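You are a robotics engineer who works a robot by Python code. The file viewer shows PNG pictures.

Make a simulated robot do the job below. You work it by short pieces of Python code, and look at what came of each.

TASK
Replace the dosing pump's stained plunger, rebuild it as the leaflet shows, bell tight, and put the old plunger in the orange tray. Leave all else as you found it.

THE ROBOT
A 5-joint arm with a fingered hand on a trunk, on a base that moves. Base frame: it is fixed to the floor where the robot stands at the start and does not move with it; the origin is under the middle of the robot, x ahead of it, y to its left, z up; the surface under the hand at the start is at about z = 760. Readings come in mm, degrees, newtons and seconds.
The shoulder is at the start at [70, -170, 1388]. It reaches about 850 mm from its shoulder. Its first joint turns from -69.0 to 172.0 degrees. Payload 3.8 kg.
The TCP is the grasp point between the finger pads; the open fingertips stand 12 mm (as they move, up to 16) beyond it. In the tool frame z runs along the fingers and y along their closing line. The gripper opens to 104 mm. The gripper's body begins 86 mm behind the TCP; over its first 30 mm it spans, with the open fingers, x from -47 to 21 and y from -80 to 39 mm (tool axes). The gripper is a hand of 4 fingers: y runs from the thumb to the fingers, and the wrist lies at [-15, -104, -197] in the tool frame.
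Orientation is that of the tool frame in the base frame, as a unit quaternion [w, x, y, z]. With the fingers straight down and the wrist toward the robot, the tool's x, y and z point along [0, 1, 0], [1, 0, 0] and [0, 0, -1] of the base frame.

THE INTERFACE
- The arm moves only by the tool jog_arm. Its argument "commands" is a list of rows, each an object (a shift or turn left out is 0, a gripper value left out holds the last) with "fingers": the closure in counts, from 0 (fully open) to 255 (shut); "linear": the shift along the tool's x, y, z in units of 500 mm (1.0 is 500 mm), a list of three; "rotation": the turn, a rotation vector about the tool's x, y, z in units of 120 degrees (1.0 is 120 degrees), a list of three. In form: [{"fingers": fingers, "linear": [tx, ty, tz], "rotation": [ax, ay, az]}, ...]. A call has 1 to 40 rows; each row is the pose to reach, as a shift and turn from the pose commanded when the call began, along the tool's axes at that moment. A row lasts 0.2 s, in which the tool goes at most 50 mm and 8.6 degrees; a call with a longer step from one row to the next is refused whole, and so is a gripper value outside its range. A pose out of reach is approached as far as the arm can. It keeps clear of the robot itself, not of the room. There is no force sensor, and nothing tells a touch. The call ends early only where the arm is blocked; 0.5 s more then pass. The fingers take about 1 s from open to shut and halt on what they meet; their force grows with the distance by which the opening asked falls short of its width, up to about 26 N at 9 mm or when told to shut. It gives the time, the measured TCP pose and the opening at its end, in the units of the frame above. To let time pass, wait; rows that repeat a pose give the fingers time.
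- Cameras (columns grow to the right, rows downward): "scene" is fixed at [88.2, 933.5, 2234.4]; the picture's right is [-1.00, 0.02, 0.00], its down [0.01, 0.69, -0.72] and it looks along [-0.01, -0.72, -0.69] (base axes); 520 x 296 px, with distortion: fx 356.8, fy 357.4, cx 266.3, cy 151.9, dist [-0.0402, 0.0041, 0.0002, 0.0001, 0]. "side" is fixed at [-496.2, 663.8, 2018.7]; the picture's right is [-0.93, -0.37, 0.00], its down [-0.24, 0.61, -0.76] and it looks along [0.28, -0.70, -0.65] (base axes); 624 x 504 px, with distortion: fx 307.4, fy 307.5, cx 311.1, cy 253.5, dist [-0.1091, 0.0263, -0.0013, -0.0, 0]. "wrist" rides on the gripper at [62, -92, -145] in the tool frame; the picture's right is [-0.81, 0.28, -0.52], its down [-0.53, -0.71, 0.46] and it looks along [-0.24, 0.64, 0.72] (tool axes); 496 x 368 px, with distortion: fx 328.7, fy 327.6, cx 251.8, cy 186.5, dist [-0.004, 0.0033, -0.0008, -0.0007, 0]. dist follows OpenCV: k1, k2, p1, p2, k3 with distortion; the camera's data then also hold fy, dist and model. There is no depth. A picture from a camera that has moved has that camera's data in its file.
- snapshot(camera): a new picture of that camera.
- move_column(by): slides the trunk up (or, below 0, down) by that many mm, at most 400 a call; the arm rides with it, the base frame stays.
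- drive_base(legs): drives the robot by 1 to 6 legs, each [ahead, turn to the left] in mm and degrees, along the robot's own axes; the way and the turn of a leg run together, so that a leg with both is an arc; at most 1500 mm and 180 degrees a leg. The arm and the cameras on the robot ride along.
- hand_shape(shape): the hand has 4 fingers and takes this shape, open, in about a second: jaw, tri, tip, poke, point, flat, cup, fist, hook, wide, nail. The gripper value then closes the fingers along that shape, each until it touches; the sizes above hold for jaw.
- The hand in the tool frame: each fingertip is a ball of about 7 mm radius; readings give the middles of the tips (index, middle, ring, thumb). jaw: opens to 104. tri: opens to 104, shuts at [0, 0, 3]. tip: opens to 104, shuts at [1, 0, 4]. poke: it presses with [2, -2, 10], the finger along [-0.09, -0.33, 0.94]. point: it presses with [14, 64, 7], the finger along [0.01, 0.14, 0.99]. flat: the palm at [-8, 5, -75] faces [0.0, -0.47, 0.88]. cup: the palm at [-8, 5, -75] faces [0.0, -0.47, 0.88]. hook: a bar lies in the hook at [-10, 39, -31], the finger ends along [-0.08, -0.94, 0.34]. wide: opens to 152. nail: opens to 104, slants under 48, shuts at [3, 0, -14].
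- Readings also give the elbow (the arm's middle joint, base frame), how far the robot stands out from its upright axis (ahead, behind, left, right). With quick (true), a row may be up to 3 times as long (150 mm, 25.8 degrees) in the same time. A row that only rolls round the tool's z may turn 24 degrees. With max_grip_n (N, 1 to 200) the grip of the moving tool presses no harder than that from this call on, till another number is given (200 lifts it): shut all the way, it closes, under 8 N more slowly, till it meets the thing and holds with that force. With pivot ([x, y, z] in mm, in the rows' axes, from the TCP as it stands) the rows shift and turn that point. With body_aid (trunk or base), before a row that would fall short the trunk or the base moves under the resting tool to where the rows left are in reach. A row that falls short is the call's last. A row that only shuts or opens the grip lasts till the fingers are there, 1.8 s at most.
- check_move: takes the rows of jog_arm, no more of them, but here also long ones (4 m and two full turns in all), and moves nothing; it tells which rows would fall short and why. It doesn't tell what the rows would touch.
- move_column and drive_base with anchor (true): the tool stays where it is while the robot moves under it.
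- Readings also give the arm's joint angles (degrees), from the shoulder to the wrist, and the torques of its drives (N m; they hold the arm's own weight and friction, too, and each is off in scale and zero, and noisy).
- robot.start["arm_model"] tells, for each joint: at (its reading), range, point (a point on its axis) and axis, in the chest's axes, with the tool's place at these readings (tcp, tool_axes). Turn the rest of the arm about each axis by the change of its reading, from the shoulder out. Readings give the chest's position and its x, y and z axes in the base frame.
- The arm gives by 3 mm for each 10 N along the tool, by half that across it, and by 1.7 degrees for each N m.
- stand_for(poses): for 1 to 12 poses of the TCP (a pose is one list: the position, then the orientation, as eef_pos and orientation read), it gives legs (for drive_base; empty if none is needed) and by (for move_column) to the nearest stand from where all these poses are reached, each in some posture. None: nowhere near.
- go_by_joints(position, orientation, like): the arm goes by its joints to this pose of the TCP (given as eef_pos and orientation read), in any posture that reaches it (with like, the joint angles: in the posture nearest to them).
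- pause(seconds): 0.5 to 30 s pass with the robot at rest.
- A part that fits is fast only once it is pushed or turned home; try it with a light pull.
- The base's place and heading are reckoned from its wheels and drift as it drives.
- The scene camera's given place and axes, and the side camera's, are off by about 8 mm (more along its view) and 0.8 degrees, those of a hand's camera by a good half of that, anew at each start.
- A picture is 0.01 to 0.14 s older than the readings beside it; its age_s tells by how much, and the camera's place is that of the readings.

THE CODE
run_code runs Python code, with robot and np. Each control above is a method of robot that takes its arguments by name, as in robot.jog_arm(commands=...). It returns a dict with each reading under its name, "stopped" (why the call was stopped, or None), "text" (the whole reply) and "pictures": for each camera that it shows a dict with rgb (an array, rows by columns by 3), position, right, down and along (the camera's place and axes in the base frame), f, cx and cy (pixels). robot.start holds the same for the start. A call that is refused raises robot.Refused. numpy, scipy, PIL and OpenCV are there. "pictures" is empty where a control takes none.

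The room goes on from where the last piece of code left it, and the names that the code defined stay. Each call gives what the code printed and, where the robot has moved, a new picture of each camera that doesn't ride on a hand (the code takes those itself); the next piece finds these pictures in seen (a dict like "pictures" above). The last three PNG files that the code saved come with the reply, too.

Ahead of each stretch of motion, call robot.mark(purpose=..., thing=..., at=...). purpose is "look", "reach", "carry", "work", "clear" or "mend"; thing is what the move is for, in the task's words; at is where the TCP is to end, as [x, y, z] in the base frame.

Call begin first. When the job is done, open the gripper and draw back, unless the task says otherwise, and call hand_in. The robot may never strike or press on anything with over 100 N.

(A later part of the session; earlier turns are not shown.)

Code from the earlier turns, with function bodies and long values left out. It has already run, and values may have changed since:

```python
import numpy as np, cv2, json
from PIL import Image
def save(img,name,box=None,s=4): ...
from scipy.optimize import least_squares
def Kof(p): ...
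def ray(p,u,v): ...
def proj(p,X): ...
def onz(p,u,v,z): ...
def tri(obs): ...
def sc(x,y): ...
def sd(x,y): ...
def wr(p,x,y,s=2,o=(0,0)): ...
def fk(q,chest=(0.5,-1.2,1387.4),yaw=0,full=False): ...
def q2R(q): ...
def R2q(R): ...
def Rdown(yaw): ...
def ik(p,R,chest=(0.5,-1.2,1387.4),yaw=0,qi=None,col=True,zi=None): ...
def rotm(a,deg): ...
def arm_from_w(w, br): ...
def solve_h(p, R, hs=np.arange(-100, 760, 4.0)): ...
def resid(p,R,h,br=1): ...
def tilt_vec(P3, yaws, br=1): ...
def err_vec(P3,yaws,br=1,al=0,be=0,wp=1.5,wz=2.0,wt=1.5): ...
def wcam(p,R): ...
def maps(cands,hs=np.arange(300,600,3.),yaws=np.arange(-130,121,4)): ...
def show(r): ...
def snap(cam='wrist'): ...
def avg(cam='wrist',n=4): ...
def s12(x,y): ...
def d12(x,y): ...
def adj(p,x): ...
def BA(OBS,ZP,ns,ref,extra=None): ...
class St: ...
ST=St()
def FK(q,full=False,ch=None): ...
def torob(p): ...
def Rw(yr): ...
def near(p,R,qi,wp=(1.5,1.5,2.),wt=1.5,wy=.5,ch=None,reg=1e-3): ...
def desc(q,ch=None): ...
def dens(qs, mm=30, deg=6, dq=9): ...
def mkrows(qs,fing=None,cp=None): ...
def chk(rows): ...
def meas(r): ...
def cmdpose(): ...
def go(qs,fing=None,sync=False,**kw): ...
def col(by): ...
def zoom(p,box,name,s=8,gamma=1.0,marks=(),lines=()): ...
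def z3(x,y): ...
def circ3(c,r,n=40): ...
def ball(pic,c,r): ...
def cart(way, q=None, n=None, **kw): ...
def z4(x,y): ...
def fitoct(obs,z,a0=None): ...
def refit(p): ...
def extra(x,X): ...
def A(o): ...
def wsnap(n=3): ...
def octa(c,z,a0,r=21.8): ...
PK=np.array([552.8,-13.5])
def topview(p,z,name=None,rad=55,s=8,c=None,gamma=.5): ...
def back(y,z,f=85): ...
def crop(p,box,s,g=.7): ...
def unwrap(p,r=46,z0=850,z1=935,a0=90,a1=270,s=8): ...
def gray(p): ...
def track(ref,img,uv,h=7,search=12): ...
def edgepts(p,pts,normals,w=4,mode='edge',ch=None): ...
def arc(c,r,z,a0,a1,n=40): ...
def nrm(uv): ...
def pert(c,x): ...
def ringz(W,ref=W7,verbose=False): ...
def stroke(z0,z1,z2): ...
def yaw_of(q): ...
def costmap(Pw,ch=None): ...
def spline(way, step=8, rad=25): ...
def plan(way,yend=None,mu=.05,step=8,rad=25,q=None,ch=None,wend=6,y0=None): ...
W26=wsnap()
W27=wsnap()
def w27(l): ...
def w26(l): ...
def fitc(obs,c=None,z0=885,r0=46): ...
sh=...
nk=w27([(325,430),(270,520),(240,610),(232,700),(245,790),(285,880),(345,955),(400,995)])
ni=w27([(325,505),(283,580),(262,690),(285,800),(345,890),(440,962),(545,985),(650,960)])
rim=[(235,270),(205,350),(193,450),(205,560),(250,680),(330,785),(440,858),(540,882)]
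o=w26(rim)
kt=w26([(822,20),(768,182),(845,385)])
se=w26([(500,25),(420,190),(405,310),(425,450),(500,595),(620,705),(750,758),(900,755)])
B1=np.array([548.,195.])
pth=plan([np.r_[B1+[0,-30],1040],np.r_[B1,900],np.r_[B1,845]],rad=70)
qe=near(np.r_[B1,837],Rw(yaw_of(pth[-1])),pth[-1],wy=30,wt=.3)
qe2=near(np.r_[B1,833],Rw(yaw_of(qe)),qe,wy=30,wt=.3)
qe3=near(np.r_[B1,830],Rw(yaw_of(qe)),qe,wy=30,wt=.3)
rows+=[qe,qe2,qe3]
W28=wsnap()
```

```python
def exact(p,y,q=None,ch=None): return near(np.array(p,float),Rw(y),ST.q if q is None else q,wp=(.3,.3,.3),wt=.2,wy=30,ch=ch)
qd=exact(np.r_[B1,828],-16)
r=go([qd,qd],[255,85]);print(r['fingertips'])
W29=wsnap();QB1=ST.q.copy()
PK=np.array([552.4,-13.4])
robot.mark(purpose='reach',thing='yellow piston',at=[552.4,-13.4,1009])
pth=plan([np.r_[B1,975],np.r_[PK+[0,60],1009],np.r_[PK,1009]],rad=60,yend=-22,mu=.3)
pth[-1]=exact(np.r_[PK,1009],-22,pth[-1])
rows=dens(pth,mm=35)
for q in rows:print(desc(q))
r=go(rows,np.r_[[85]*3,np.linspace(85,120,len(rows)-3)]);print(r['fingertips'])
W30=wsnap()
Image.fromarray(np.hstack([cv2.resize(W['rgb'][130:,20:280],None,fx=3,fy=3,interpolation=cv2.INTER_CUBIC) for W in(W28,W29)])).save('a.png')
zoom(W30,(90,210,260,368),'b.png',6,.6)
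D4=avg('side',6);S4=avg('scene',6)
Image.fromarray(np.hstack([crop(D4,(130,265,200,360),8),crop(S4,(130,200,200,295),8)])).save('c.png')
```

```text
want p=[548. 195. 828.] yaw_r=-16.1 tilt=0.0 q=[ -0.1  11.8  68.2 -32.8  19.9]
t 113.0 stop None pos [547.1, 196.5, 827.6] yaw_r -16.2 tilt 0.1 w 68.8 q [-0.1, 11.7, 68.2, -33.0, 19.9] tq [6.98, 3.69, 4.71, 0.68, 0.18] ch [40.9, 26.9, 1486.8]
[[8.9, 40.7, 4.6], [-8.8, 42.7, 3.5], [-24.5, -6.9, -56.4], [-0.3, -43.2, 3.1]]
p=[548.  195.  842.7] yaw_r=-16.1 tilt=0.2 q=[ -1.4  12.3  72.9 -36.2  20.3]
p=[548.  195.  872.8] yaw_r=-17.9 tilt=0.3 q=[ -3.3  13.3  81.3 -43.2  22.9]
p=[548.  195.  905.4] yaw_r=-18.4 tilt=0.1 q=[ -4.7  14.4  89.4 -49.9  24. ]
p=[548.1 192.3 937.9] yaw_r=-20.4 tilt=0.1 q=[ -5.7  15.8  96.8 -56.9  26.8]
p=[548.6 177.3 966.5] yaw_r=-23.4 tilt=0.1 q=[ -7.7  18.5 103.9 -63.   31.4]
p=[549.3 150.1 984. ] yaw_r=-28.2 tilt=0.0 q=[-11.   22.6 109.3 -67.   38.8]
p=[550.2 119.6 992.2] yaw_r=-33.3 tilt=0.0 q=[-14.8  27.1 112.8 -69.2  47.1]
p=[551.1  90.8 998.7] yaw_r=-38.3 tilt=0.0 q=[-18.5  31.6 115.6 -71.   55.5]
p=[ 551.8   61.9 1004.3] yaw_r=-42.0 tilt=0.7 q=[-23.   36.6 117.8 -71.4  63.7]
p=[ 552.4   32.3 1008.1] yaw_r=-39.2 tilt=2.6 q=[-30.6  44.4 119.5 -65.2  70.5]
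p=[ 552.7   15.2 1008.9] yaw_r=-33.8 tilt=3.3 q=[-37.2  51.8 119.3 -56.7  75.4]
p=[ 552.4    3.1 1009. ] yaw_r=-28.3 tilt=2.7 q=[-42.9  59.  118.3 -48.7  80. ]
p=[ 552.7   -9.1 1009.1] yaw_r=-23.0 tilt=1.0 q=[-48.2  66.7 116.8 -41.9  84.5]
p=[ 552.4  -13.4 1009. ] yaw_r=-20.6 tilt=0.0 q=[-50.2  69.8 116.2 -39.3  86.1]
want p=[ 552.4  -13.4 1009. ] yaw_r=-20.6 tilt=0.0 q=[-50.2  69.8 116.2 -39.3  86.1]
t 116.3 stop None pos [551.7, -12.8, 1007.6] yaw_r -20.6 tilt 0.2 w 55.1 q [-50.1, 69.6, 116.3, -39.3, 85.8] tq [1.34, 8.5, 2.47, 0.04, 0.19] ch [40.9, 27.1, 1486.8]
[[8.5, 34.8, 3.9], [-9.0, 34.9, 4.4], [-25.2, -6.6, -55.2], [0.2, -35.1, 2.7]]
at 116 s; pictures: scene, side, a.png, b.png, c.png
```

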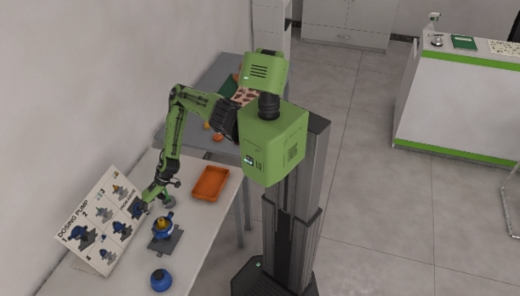

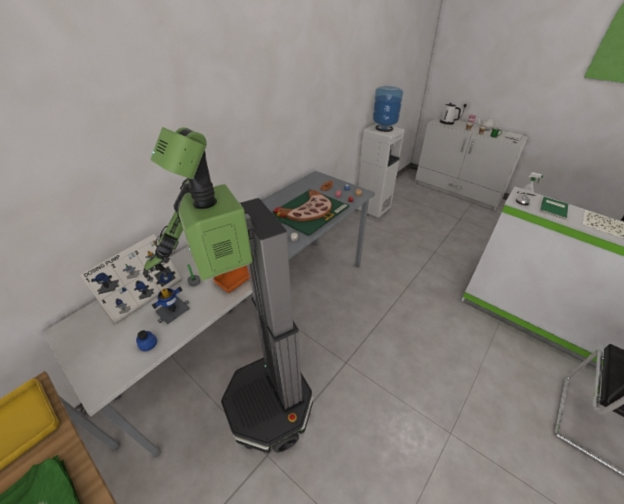

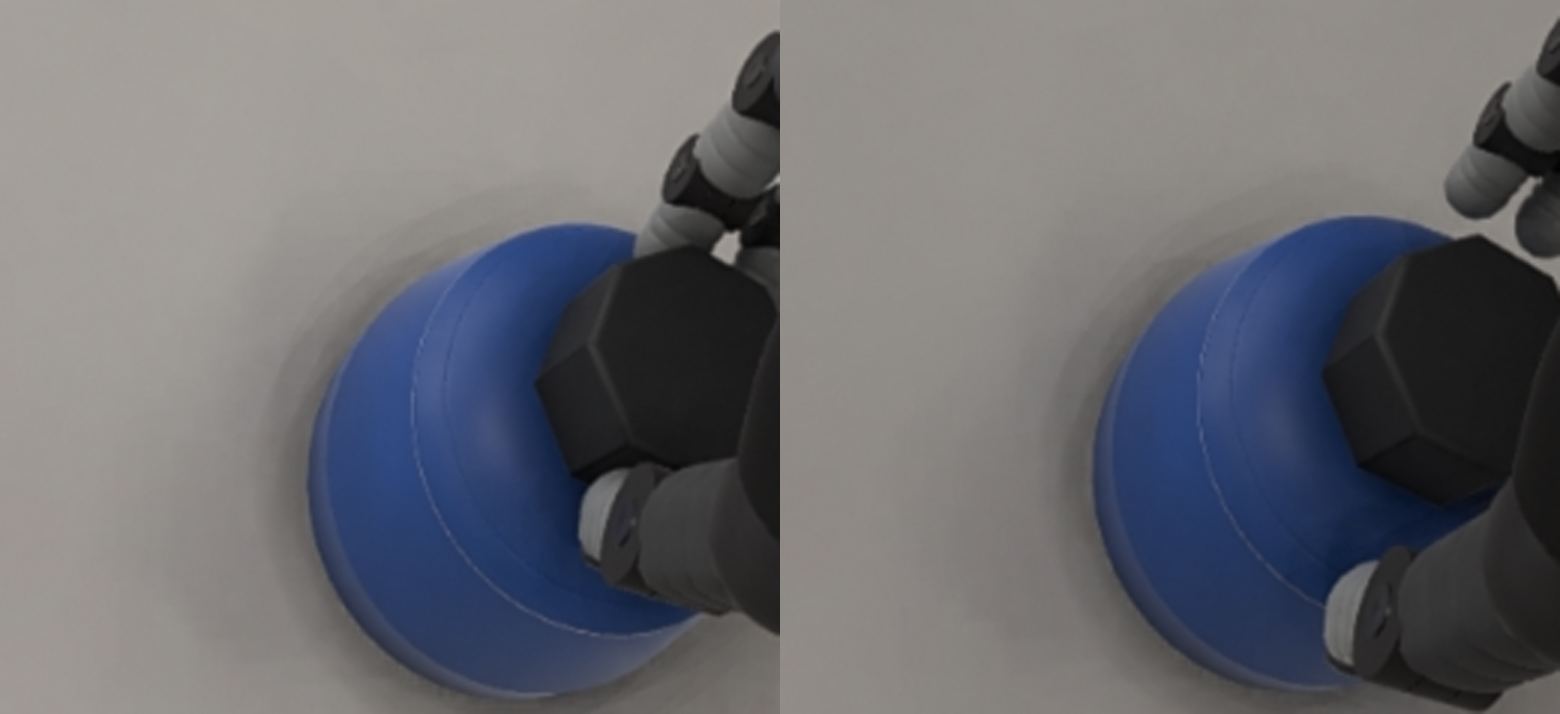

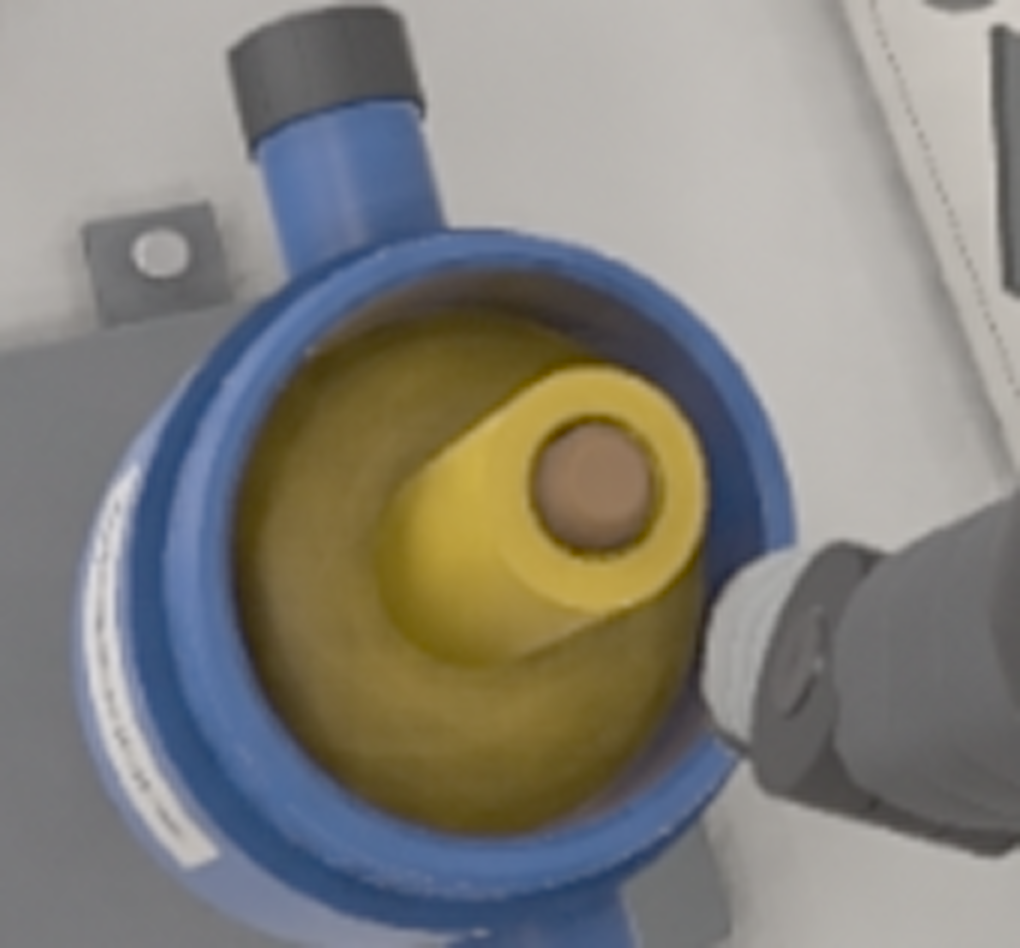

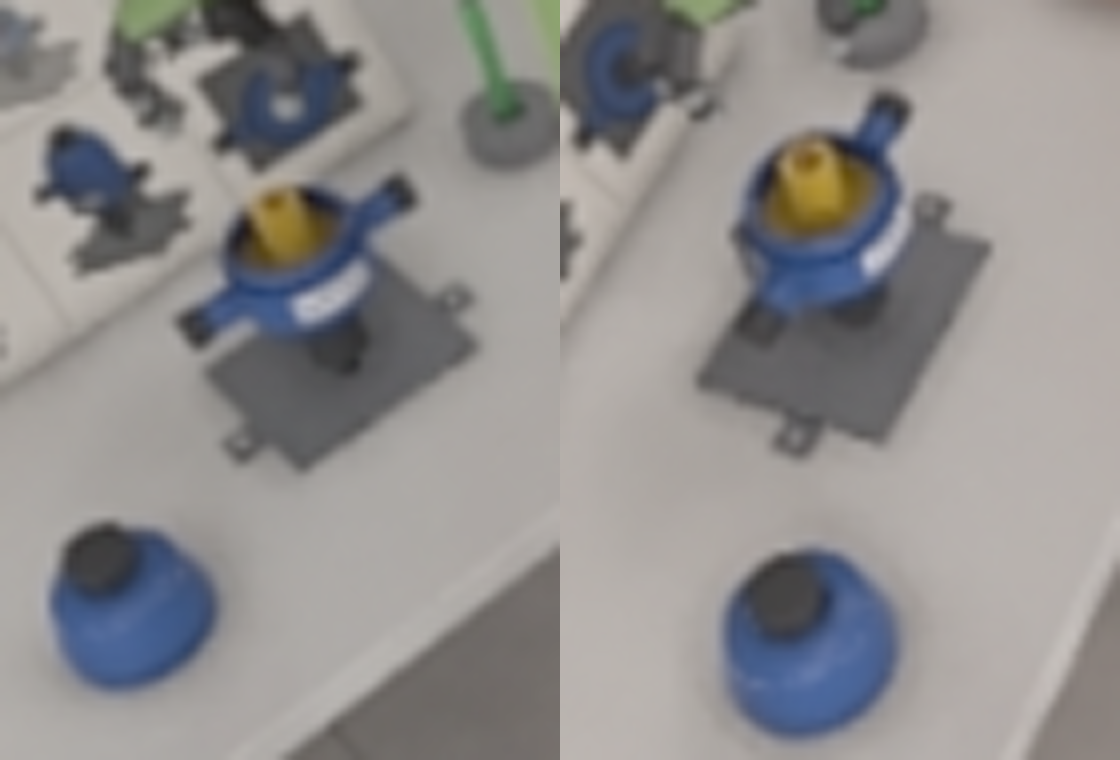

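```python
def w30(l):return [A(wr(W30,x,y,6,(90,210))) for x,y in l]
def fitz(obs,z):
    X=np.array([onz(*a,z) for a in obs]);s=least_squares(lambda x:np.linalg.norm(X[:,:2]-x[:2],axis=1)-x[2],[X[:,0].mean(),X[:,1].mean(),20]);return s.x
no=w30([(445,230),(560,240),(680,305),(760,405),(795,520),(230,378),(300,297),(205,520),(220,660),(300,790),(400,868),(520,893),(665,830)])
ni=w30([(520,268),(620,300),(700,365),(760,480),(305,355),(250,430),(228,560),(265,700),(350,790),(500,842),(640,790)])
sh=w30([(195,380),(140,480),(130,620),(175,760),(260,860),(380,918),(480,928),(620,880)])
st_=w30([(600,365),(670,397),(707,490),(680,570),(600,615),(530,580),(495,490),(520,400)])
ho=w30([(595,413),(645,435),(664,490),(645,540),(600,560),(548,535),(527,480),(550,430)])
pl=w30([(595,422),(635,440),(653,490),(632,535),(595,548),(552,527),(535,485),(555,437)])
sb=w30([(400,490),(375,555),(390,615),(430,655),(490,668)])
de=w30([(480,305),(560,330),(400,318),(700,600),(680,680),(640,750),(580,808)])
for n,o in(('neck outer',no),('neck inner',ni),('shoulder',sh),('stem top',st_),('hole',ho),('plunger',pl),('stem base',sb),('disc edge',de)): print(n,fitc(o,PK,900,20))
print('neck outer z902',fitz(no,902),'inner',fitz(ni,902),'shoulder',fitz(sh,889))
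print('stem top',[(z,fitz(st_,z)) for z in(920,925,930)])
```

```text
neck outer (array([896.7,  40.3]), 1.7)
neck inner (array([895.3,  35.8]), 0.9)
shoulder (array([883.4,  44.5]), 0.97)
stem top (array([924.3,  14. ]), 0.67)
hole (array([923. ,   8.6]), 0.5)
plunger (array([922.7,   7.4]), 0.69)
stem base (array([882.4,  14.3]), 0.27)
disc edge (array([877.7,  34.8]), 1.28)
neck outer z902 [550.2 -12.7  39.4] inner [549.6 -12.6  34.8] shoulder [550.8 -12.6  44. ]
stem top [(920, array([554.4, -13.4,  14.2])), (925, array([552.1, -13.2,  13.9])), (930, array([549.7, -13. ,  13.6]))]
at 116 s; pictures: none, as the robot has not moved
```

```python
robot.mark(purpose='reach',thing='yellow piston',at=[552.4,-13.4,917])
r=col(-92)
W31=wsnap()
r=go([ST.q],255);print(r['fingertips'])
W32=wsnap();QY=ST.q.copy();CHY=ST.ch.copy()
Image.fromarray(np.hstack([crop(W,(120,170,300,368),5,.6) for W in(W31,W32)])).save('a.png')
```

```text
want p=[552.4 -13.4 917. ] yaw_r=-20.6 tilt=0.0 q=[-50.2  69.8 116.2 -39.3  86.1]
t 117.9 stop None pos [552.1, -11.6, 917.8] yaw_r -20.6 tilt 0.2 w 55.3 q [-49.9, 69.1, 116.2, -39.3, 85.4] tq [2.27, 7.91, 1.87, 0.24, 0.08] ch [39.6, 26.5, 1397.1]
want p=[552.4 -13.4 917. ] yaw_r=-20.6 tilt=0.0 q=[-50.2  69.8 116.2 -39.3  86.1]
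t 120.0 stop None pos [551.2, -12.6, 917.0] yaw_r -20.6 tilt 0.2 w 20.1 q [-49.8, 69.0, 116.0, -39.2, 85.2] tq [1.77, 7.3, 1.85, 0.17, 0.09] ch [40.1, 26.6, 1397.1]
[[7.9, 15.9, 3.3], [-10.1, 16.1, 3.5], [-25.0, -7.3, -60.7], [0.7, -18.1, 1.8]]
at 120 s; pictures: scene, side, a.png
```

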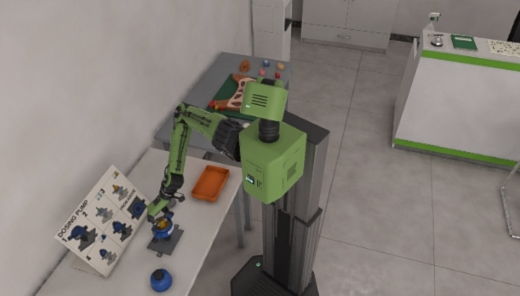

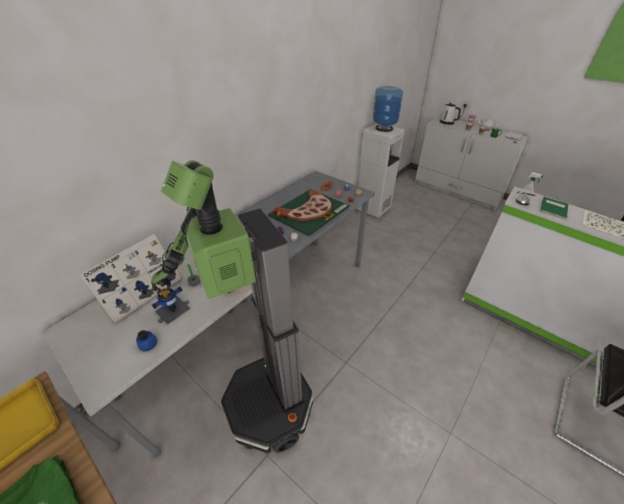

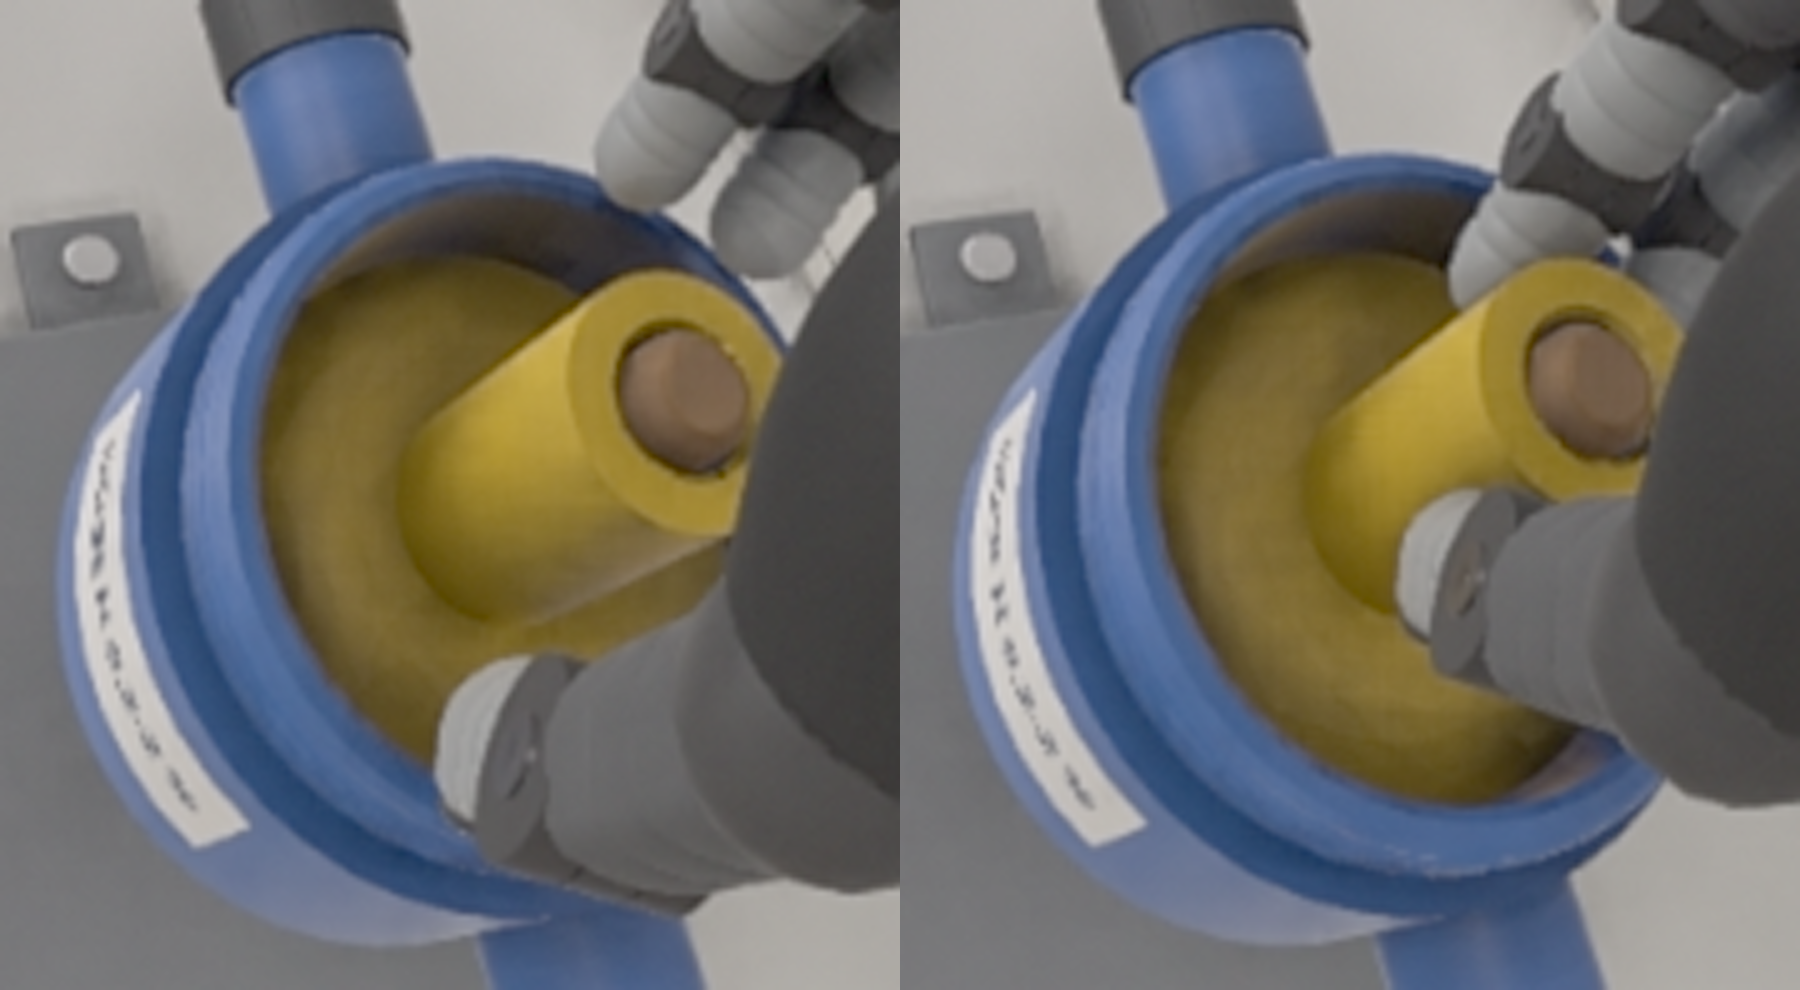

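```python
robot.mark(purpose='carry',thing='yellow piston (lift out)',at=[552.4,-13.4,1009])
r=col(30);print(r['fingertips'])
W33=wsnap()
Image.fromarray(np.hstack([crop(W,(120,170,300,368),5,.6) for W in(W32,W33)])).save('a.png')
```

```text
want p=[552.4 -13.4 947. ] yaw_r=-20.6 tilt=0.0 q=[-50.2  69.8 116.2 -39.3  86.1]
t 121.0 stop None pos [552.6, -12.7, 946.3] yaw_r -20.6 tilt 0.1 w 19.9 q [-50.2, 69.8, 116.3, -39.3, 86.2] tq [1.13, 8.02, 2.45, 0.1, 0.15] ch [40.9, 26.8, 1424.4]
[[7.9, 15.9, 3.3], [-10.0, 15.3, 3.0], [-25.2, -5.1, -65.0], [0.7, -18.1, 1.8]]
at 121 s; pictures: scene, side, a.png
```

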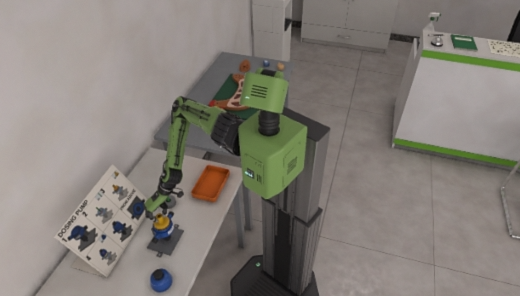

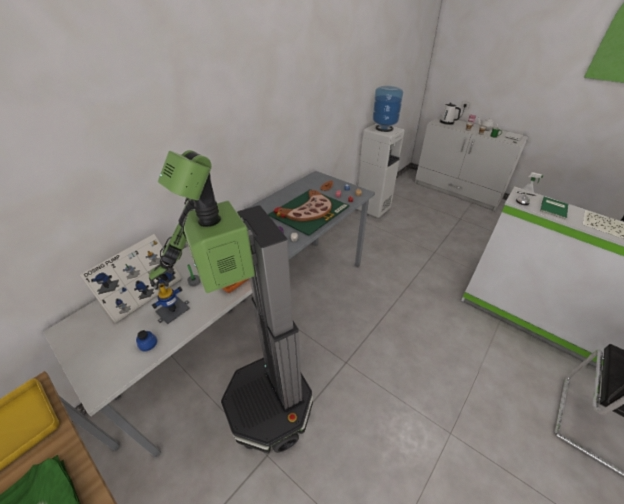

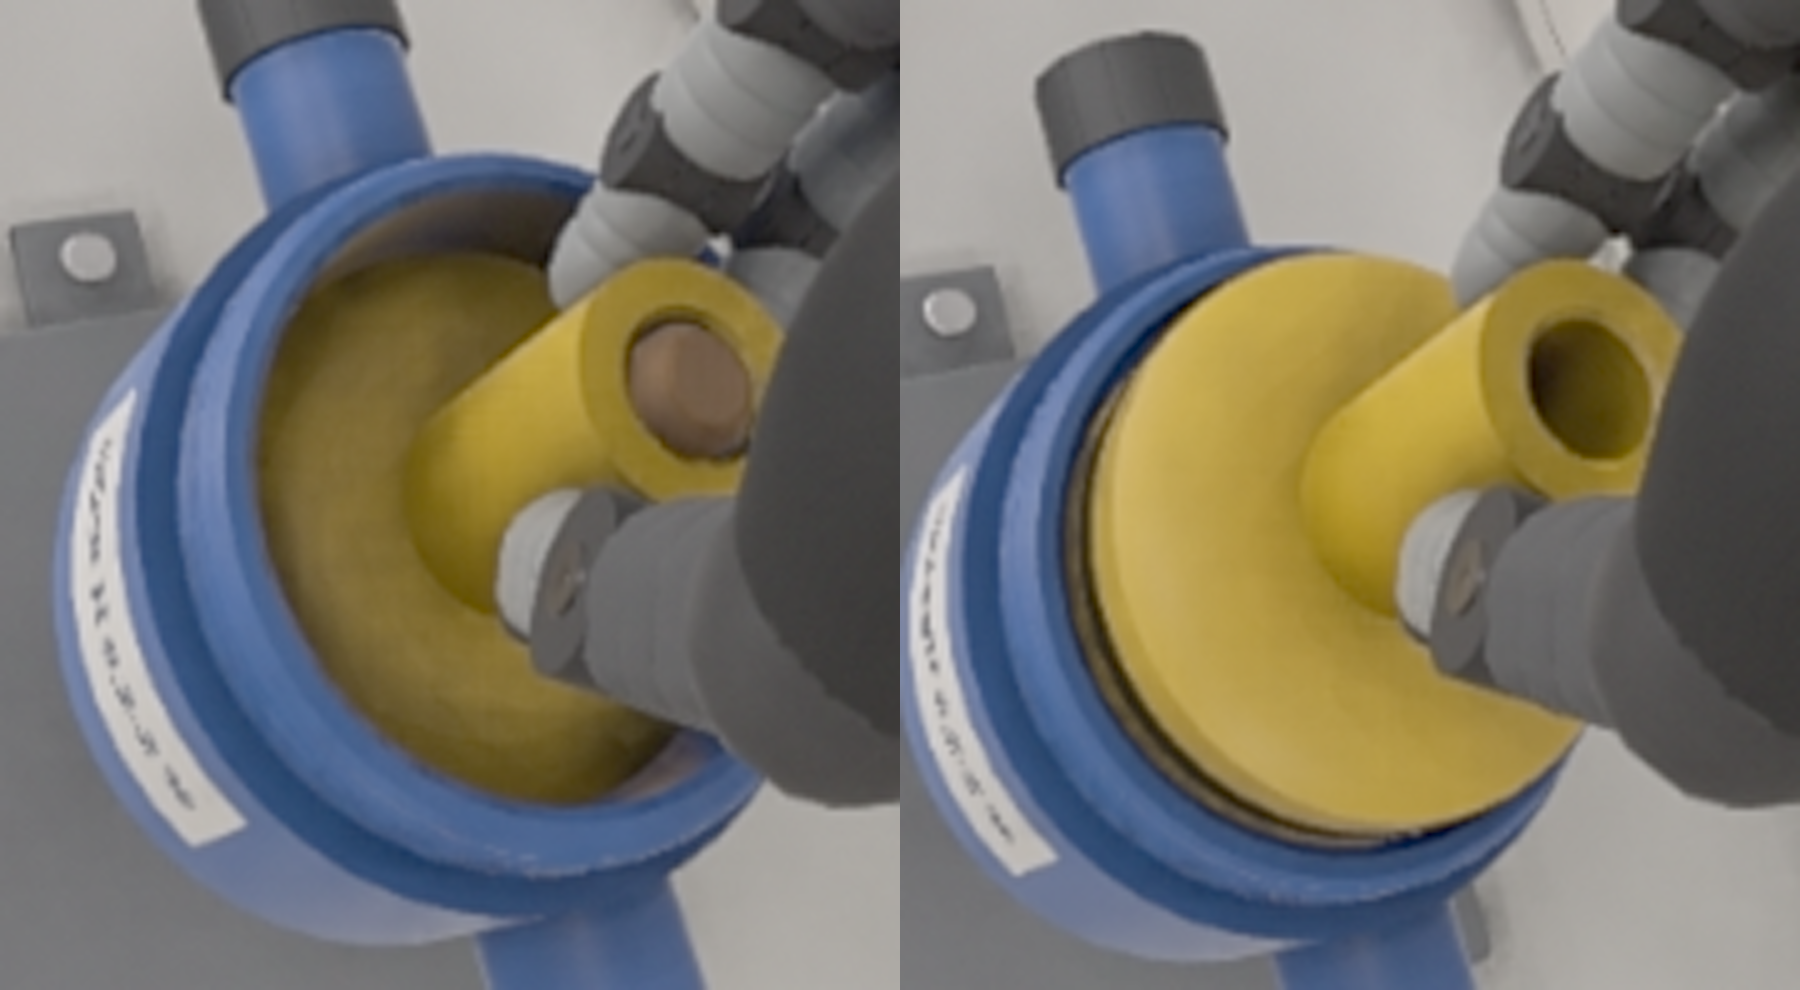

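```python
r=col(62);print(r['fingertips'])
W34=wsnap();D5=avg('side',6);S5=avg('scene',6)
zoom(W34,(100,190,300,368),'a.png',6,.6)
Image.fromarray(np.hstack([crop(D5,(135,255,200,330),10),crop(S5,(130,185,195,260),10)])).save('c.png')
```

```text
want p=[ 552.4  -13.4 1009. ] yaw_r=-20.6 tilt=0.0 q=[-50.2  69.8 116.2 -39.3  86.1]
t 122.4 stop None pos [552.6, -14.0, 1007.9] yaw_r -20.6 tilt 0.1 w 19.6 q [-50.2, 69.8, 116.3, -39.3, 86.1] tq [1.42, 8.2, 2.69, 0.14, 0.13] ch [40.1, 27.1, 1487.4]
[[7.9, 15.9, 3.3], [-10.5, 15.6, 3.0], [-24.6, -3.9, -66.3], [0.6, -18.2, 2.6]]
at 122 s; pictures: scene, side, a.png, c.png
```

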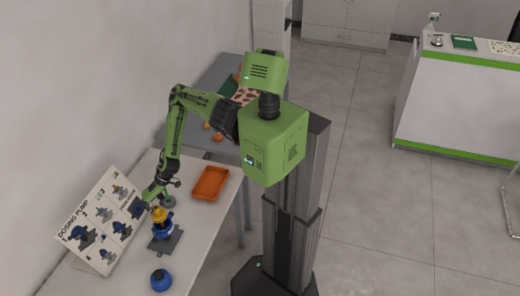

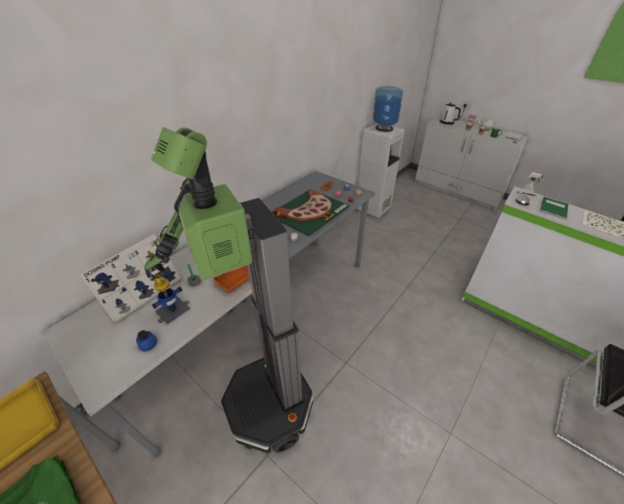

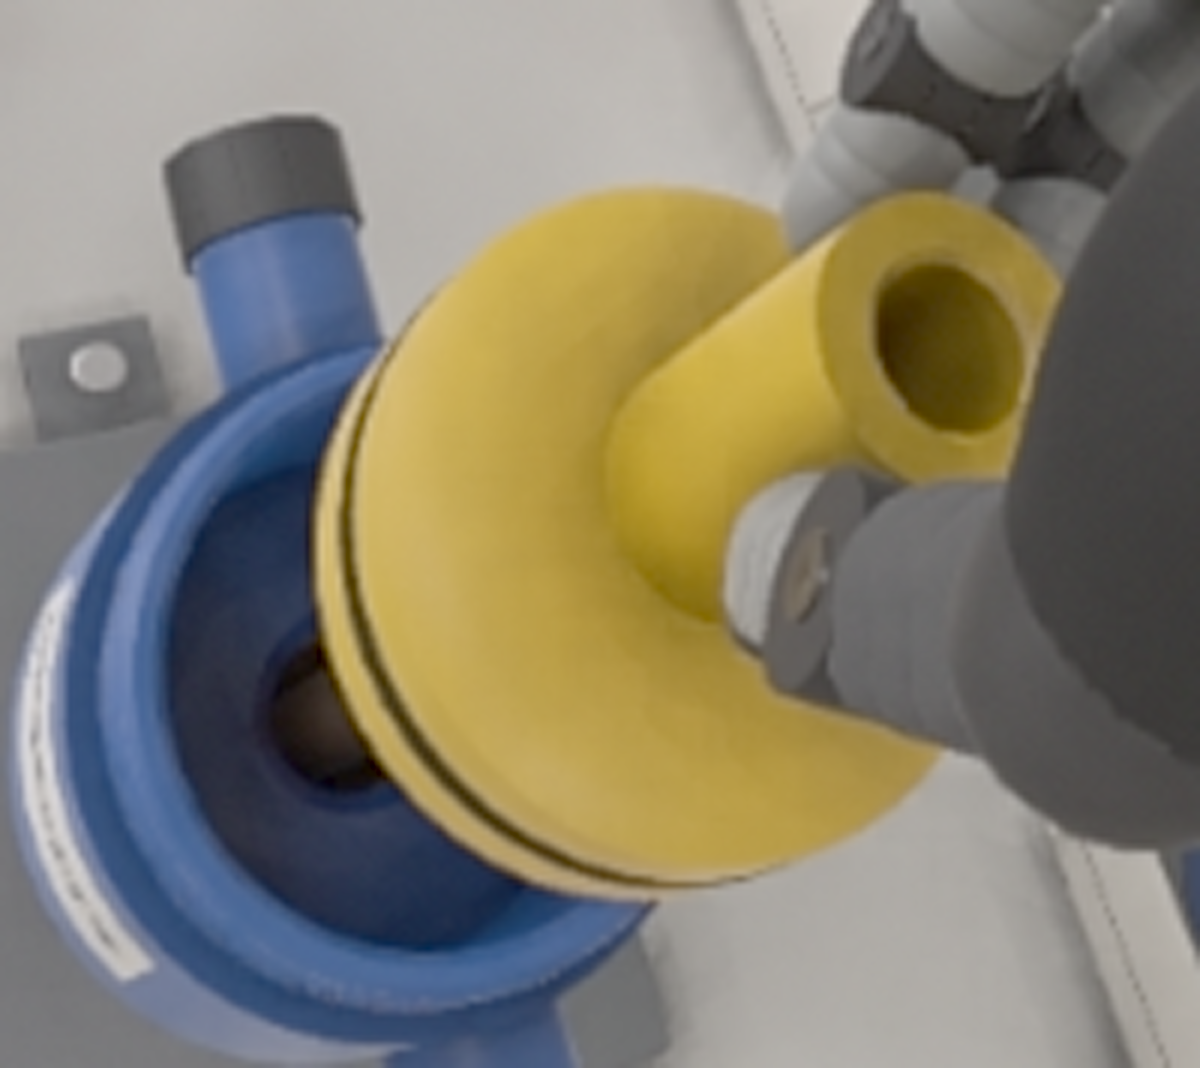

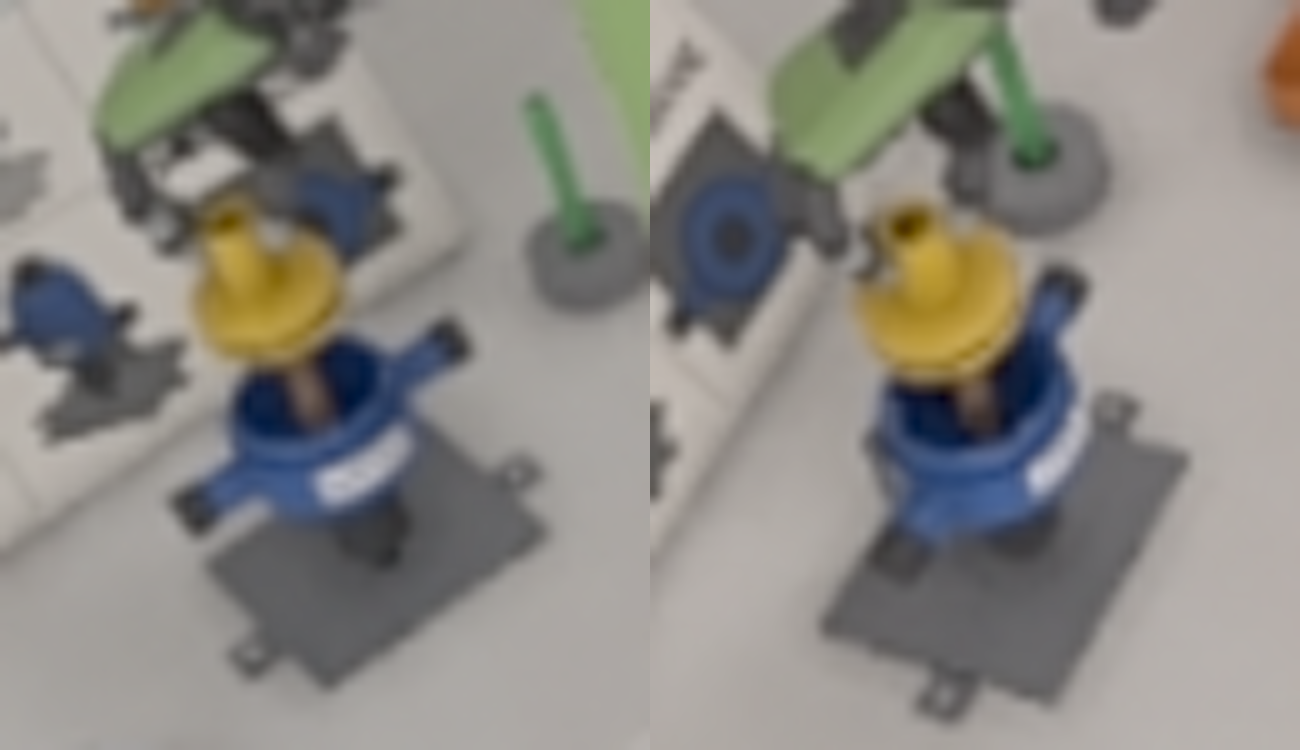

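```python
def w34(l):return [A(wr(W34,x,y,6,(100,190))) for x,y in l]
print('tcp',W34['tp'])
ch_o=w34([(310,618),(268,650),(250,710),(268,770),(310,803),(360,811),(398,798)])
ch_i=w34([(315,645),(282,670),(268,715),(285,762),(325,790),(380,782)])
fl=w34([(310,462),(240,487),(200,525),(520,885),(490,920),(440,945)])
sh=w34([(130,490),(75,600),(65,720),(100,850),(190,960),(320,1030),(420,1040),(560,1000)])
for n,o in(('chamfer outer',ch_o),('chamfer inner',ch_i),('floor edge',fl),('shoulder',sh)):print(n,fitc(o,PK,870,20))
dt=w34([(650,185),(780,215),(520,235),(430,310),(378,440),(385,560),(440,700),(540,810),(660,866),(780,860),(935,755)])
db=w34([(345,400),(315,520),(322,640),(380,765),(470,855),(580,897),(660,903)])
stp=w34([(925,192),(1000,215),(1055,280),(835,230),(815,320),(860,430),(930,480)])
sb=w34([(625,400),(605,470),(625,560),(680,610)])
c=W34['tp'][:2]
for n,o in(('disc top',dt),('disc bottom',db),('stem top',stp),('stem base',sb)):print(n,fitc(o,c,970,20))
print('stem top',[(z,fitz(stp,z)) for z in(1012,1016,1020)])
print('disc top',[(z,fitz(dt,z)) for z in(968,972,976)])
print('disc bot',[(z,fitz(db,z)) for z in(952,956,960)])
```

```text
tcp [ 552.4  -13.2 1008.9]
chamfer outer (array([855.8,  14.3]), 1.19)
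chamfer inner (array([852.4,  11. ]), 0.77)
floor edge (array([862.3,  34.5]), 1.39)
shoulder (array([886.8,  44.6]), 1.16)
disc top (array([970.5,  34.4]), 1.08)
disc bottom (array([953.9,  35.7]), 0.48)
stem top (array([1018.6,   13.7]), 1.26)
stem base (array([975.2,  13.8]), 0.21)
stem top [(1012, array([557.4, -12.1,  13.9])), (1016, array([554.2, -11.8,  13.5])), (1020, array([551. , -11.6,  13.1]))]
disc top [(968, array([553.9, -13.7,  35. ])), (972, array([551.6, -13.5,  34.2])), (976, array([549.2, -13.2,  33.4]))]
disc bot [(952, array([552.8, -13.7,  35.6])), (956, array([550.7, -13.5,  34.8])), (960, array([548.5, -13.3,  34.1]))]
at 122 s; pictures: none, as the robot has not moved
```

```python
B2=np.array([458.,85.])
robot.mark(purpose='carry',thing='yellow piston (set aside on the table)',at=[458,85,813])
pth=plan([np.r_[B2,1000],np.r_[B2,830]],rad=55,mu=.2)
rows=dens(pth,mm=32)
q=rows[-1]
for z in(821,816,813): q=exact(np.r_[B2,z],yaw_of(q),q);rows.append(q)
for q in rows:print(desc(q))
r=go(rows,255);print(r['fingertips'])
W35=wsnap()
Image.fromarray(np.hstack([crop(W,(120,170,300,368),5,.6) for W in(W34,W35)])).save('a.png')
```

```text
p=[ 544.2   -5.  1008.2] yaw_r=-21.5 tilt=1.0 q=[-48.   65.3 117.8 -41.9  82. ]
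p=[ 531.7    8.1 1007. ] yaw_r=-25.3 tilt=1.8 q=[-43.7  57.  120.4 -48.9  75.9]
p=[ 516.5   23.9 1005.5] yaw_r=-27.9 tilt=1.5 q=[-39.4  48.8 122.8 -55.8  68.9]
p=[ 497.1   44.3 1003.7] yaw_r=-27.9 tilt=0.5 q=[-35.8  40.9 124.7 -60.6  60.7]
p=[480.3  61.7 998.9] yaw_r=-24.5 tilt=0.0 q=[-34.1  35.2 125.2 -60.9  52.5]
p=[467.   75.6 985.7] yaw_r=-20.5 tilt=0.0 q=[-32.9  30.  123.5 -58.3  44.2]
p=[459.   83.9 960.4] yaw_r=-17.3 tilt=0.0 q=[-31.8  25.4 118.8 -53.4  37.3]
p=[458.   85.  931.1] yaw_r=-16.0 tilt=0.1 q=[-30.6  22.6 112.6 -47.8  33.6]
p=[458.   85.  901.8] yaw_r=-14.5 tilt=0.2 q=[-29.1  20.4 105.9 -42.   30. ]
p=[458.   85.  872.5] yaw_r=-14.0 tilt=0.1 q=[-27.2  18.3  98.9 -36.7  27.5]
p=[458.   85.  843.2] yaw_r=-14.0 tilt=0.2 q=[-24.8  16.5  91.3 -31.5  25.8]
p=[458.  85. 830.] yaw_r=-14.0 tilt=0.3 q=[-23.6  15.8  87.7 -29.   25. ]
p=[458.  85. 821.] yaw_r=-13.4 tilt=0.0 q=[-22.8  15.3  85.1 -27.   23.8]
p=[458.  85. 816.] yaw_r=-13.4 tilt=0.0 q=[-22.3  15.   83.7 -26.1  23.5]
p=[458.  85. 813.] yaw_r=-13.3 tilt=0.0 q=[-22.   14.9  82.8 -25.5  23.3]
want p=[458.  85. 813.] yaw_r=-13.3 tilt=0.0 q=[-22.   14.9  82.8 -25.5  23.3]
t 125.7 stop None pos [458.8, 87.0, 817.1] yaw_r -13.3 tilt 0.2 w 19.5 q [-22.2, 14.9, 83.6, -25.8, 23.5] tq [0.11, 4.14, 2.75, 0.16, 0.11] ch [39.4, 27.0, 1487.2]
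[[8.3, 15.1, 3.1], [-10.5, 15.6, 3.0], [-24.6, -3.9, -66.3], [-1.4, -18.5, 1.6]]
at 126 s; pictures: scene, side, a.png
```

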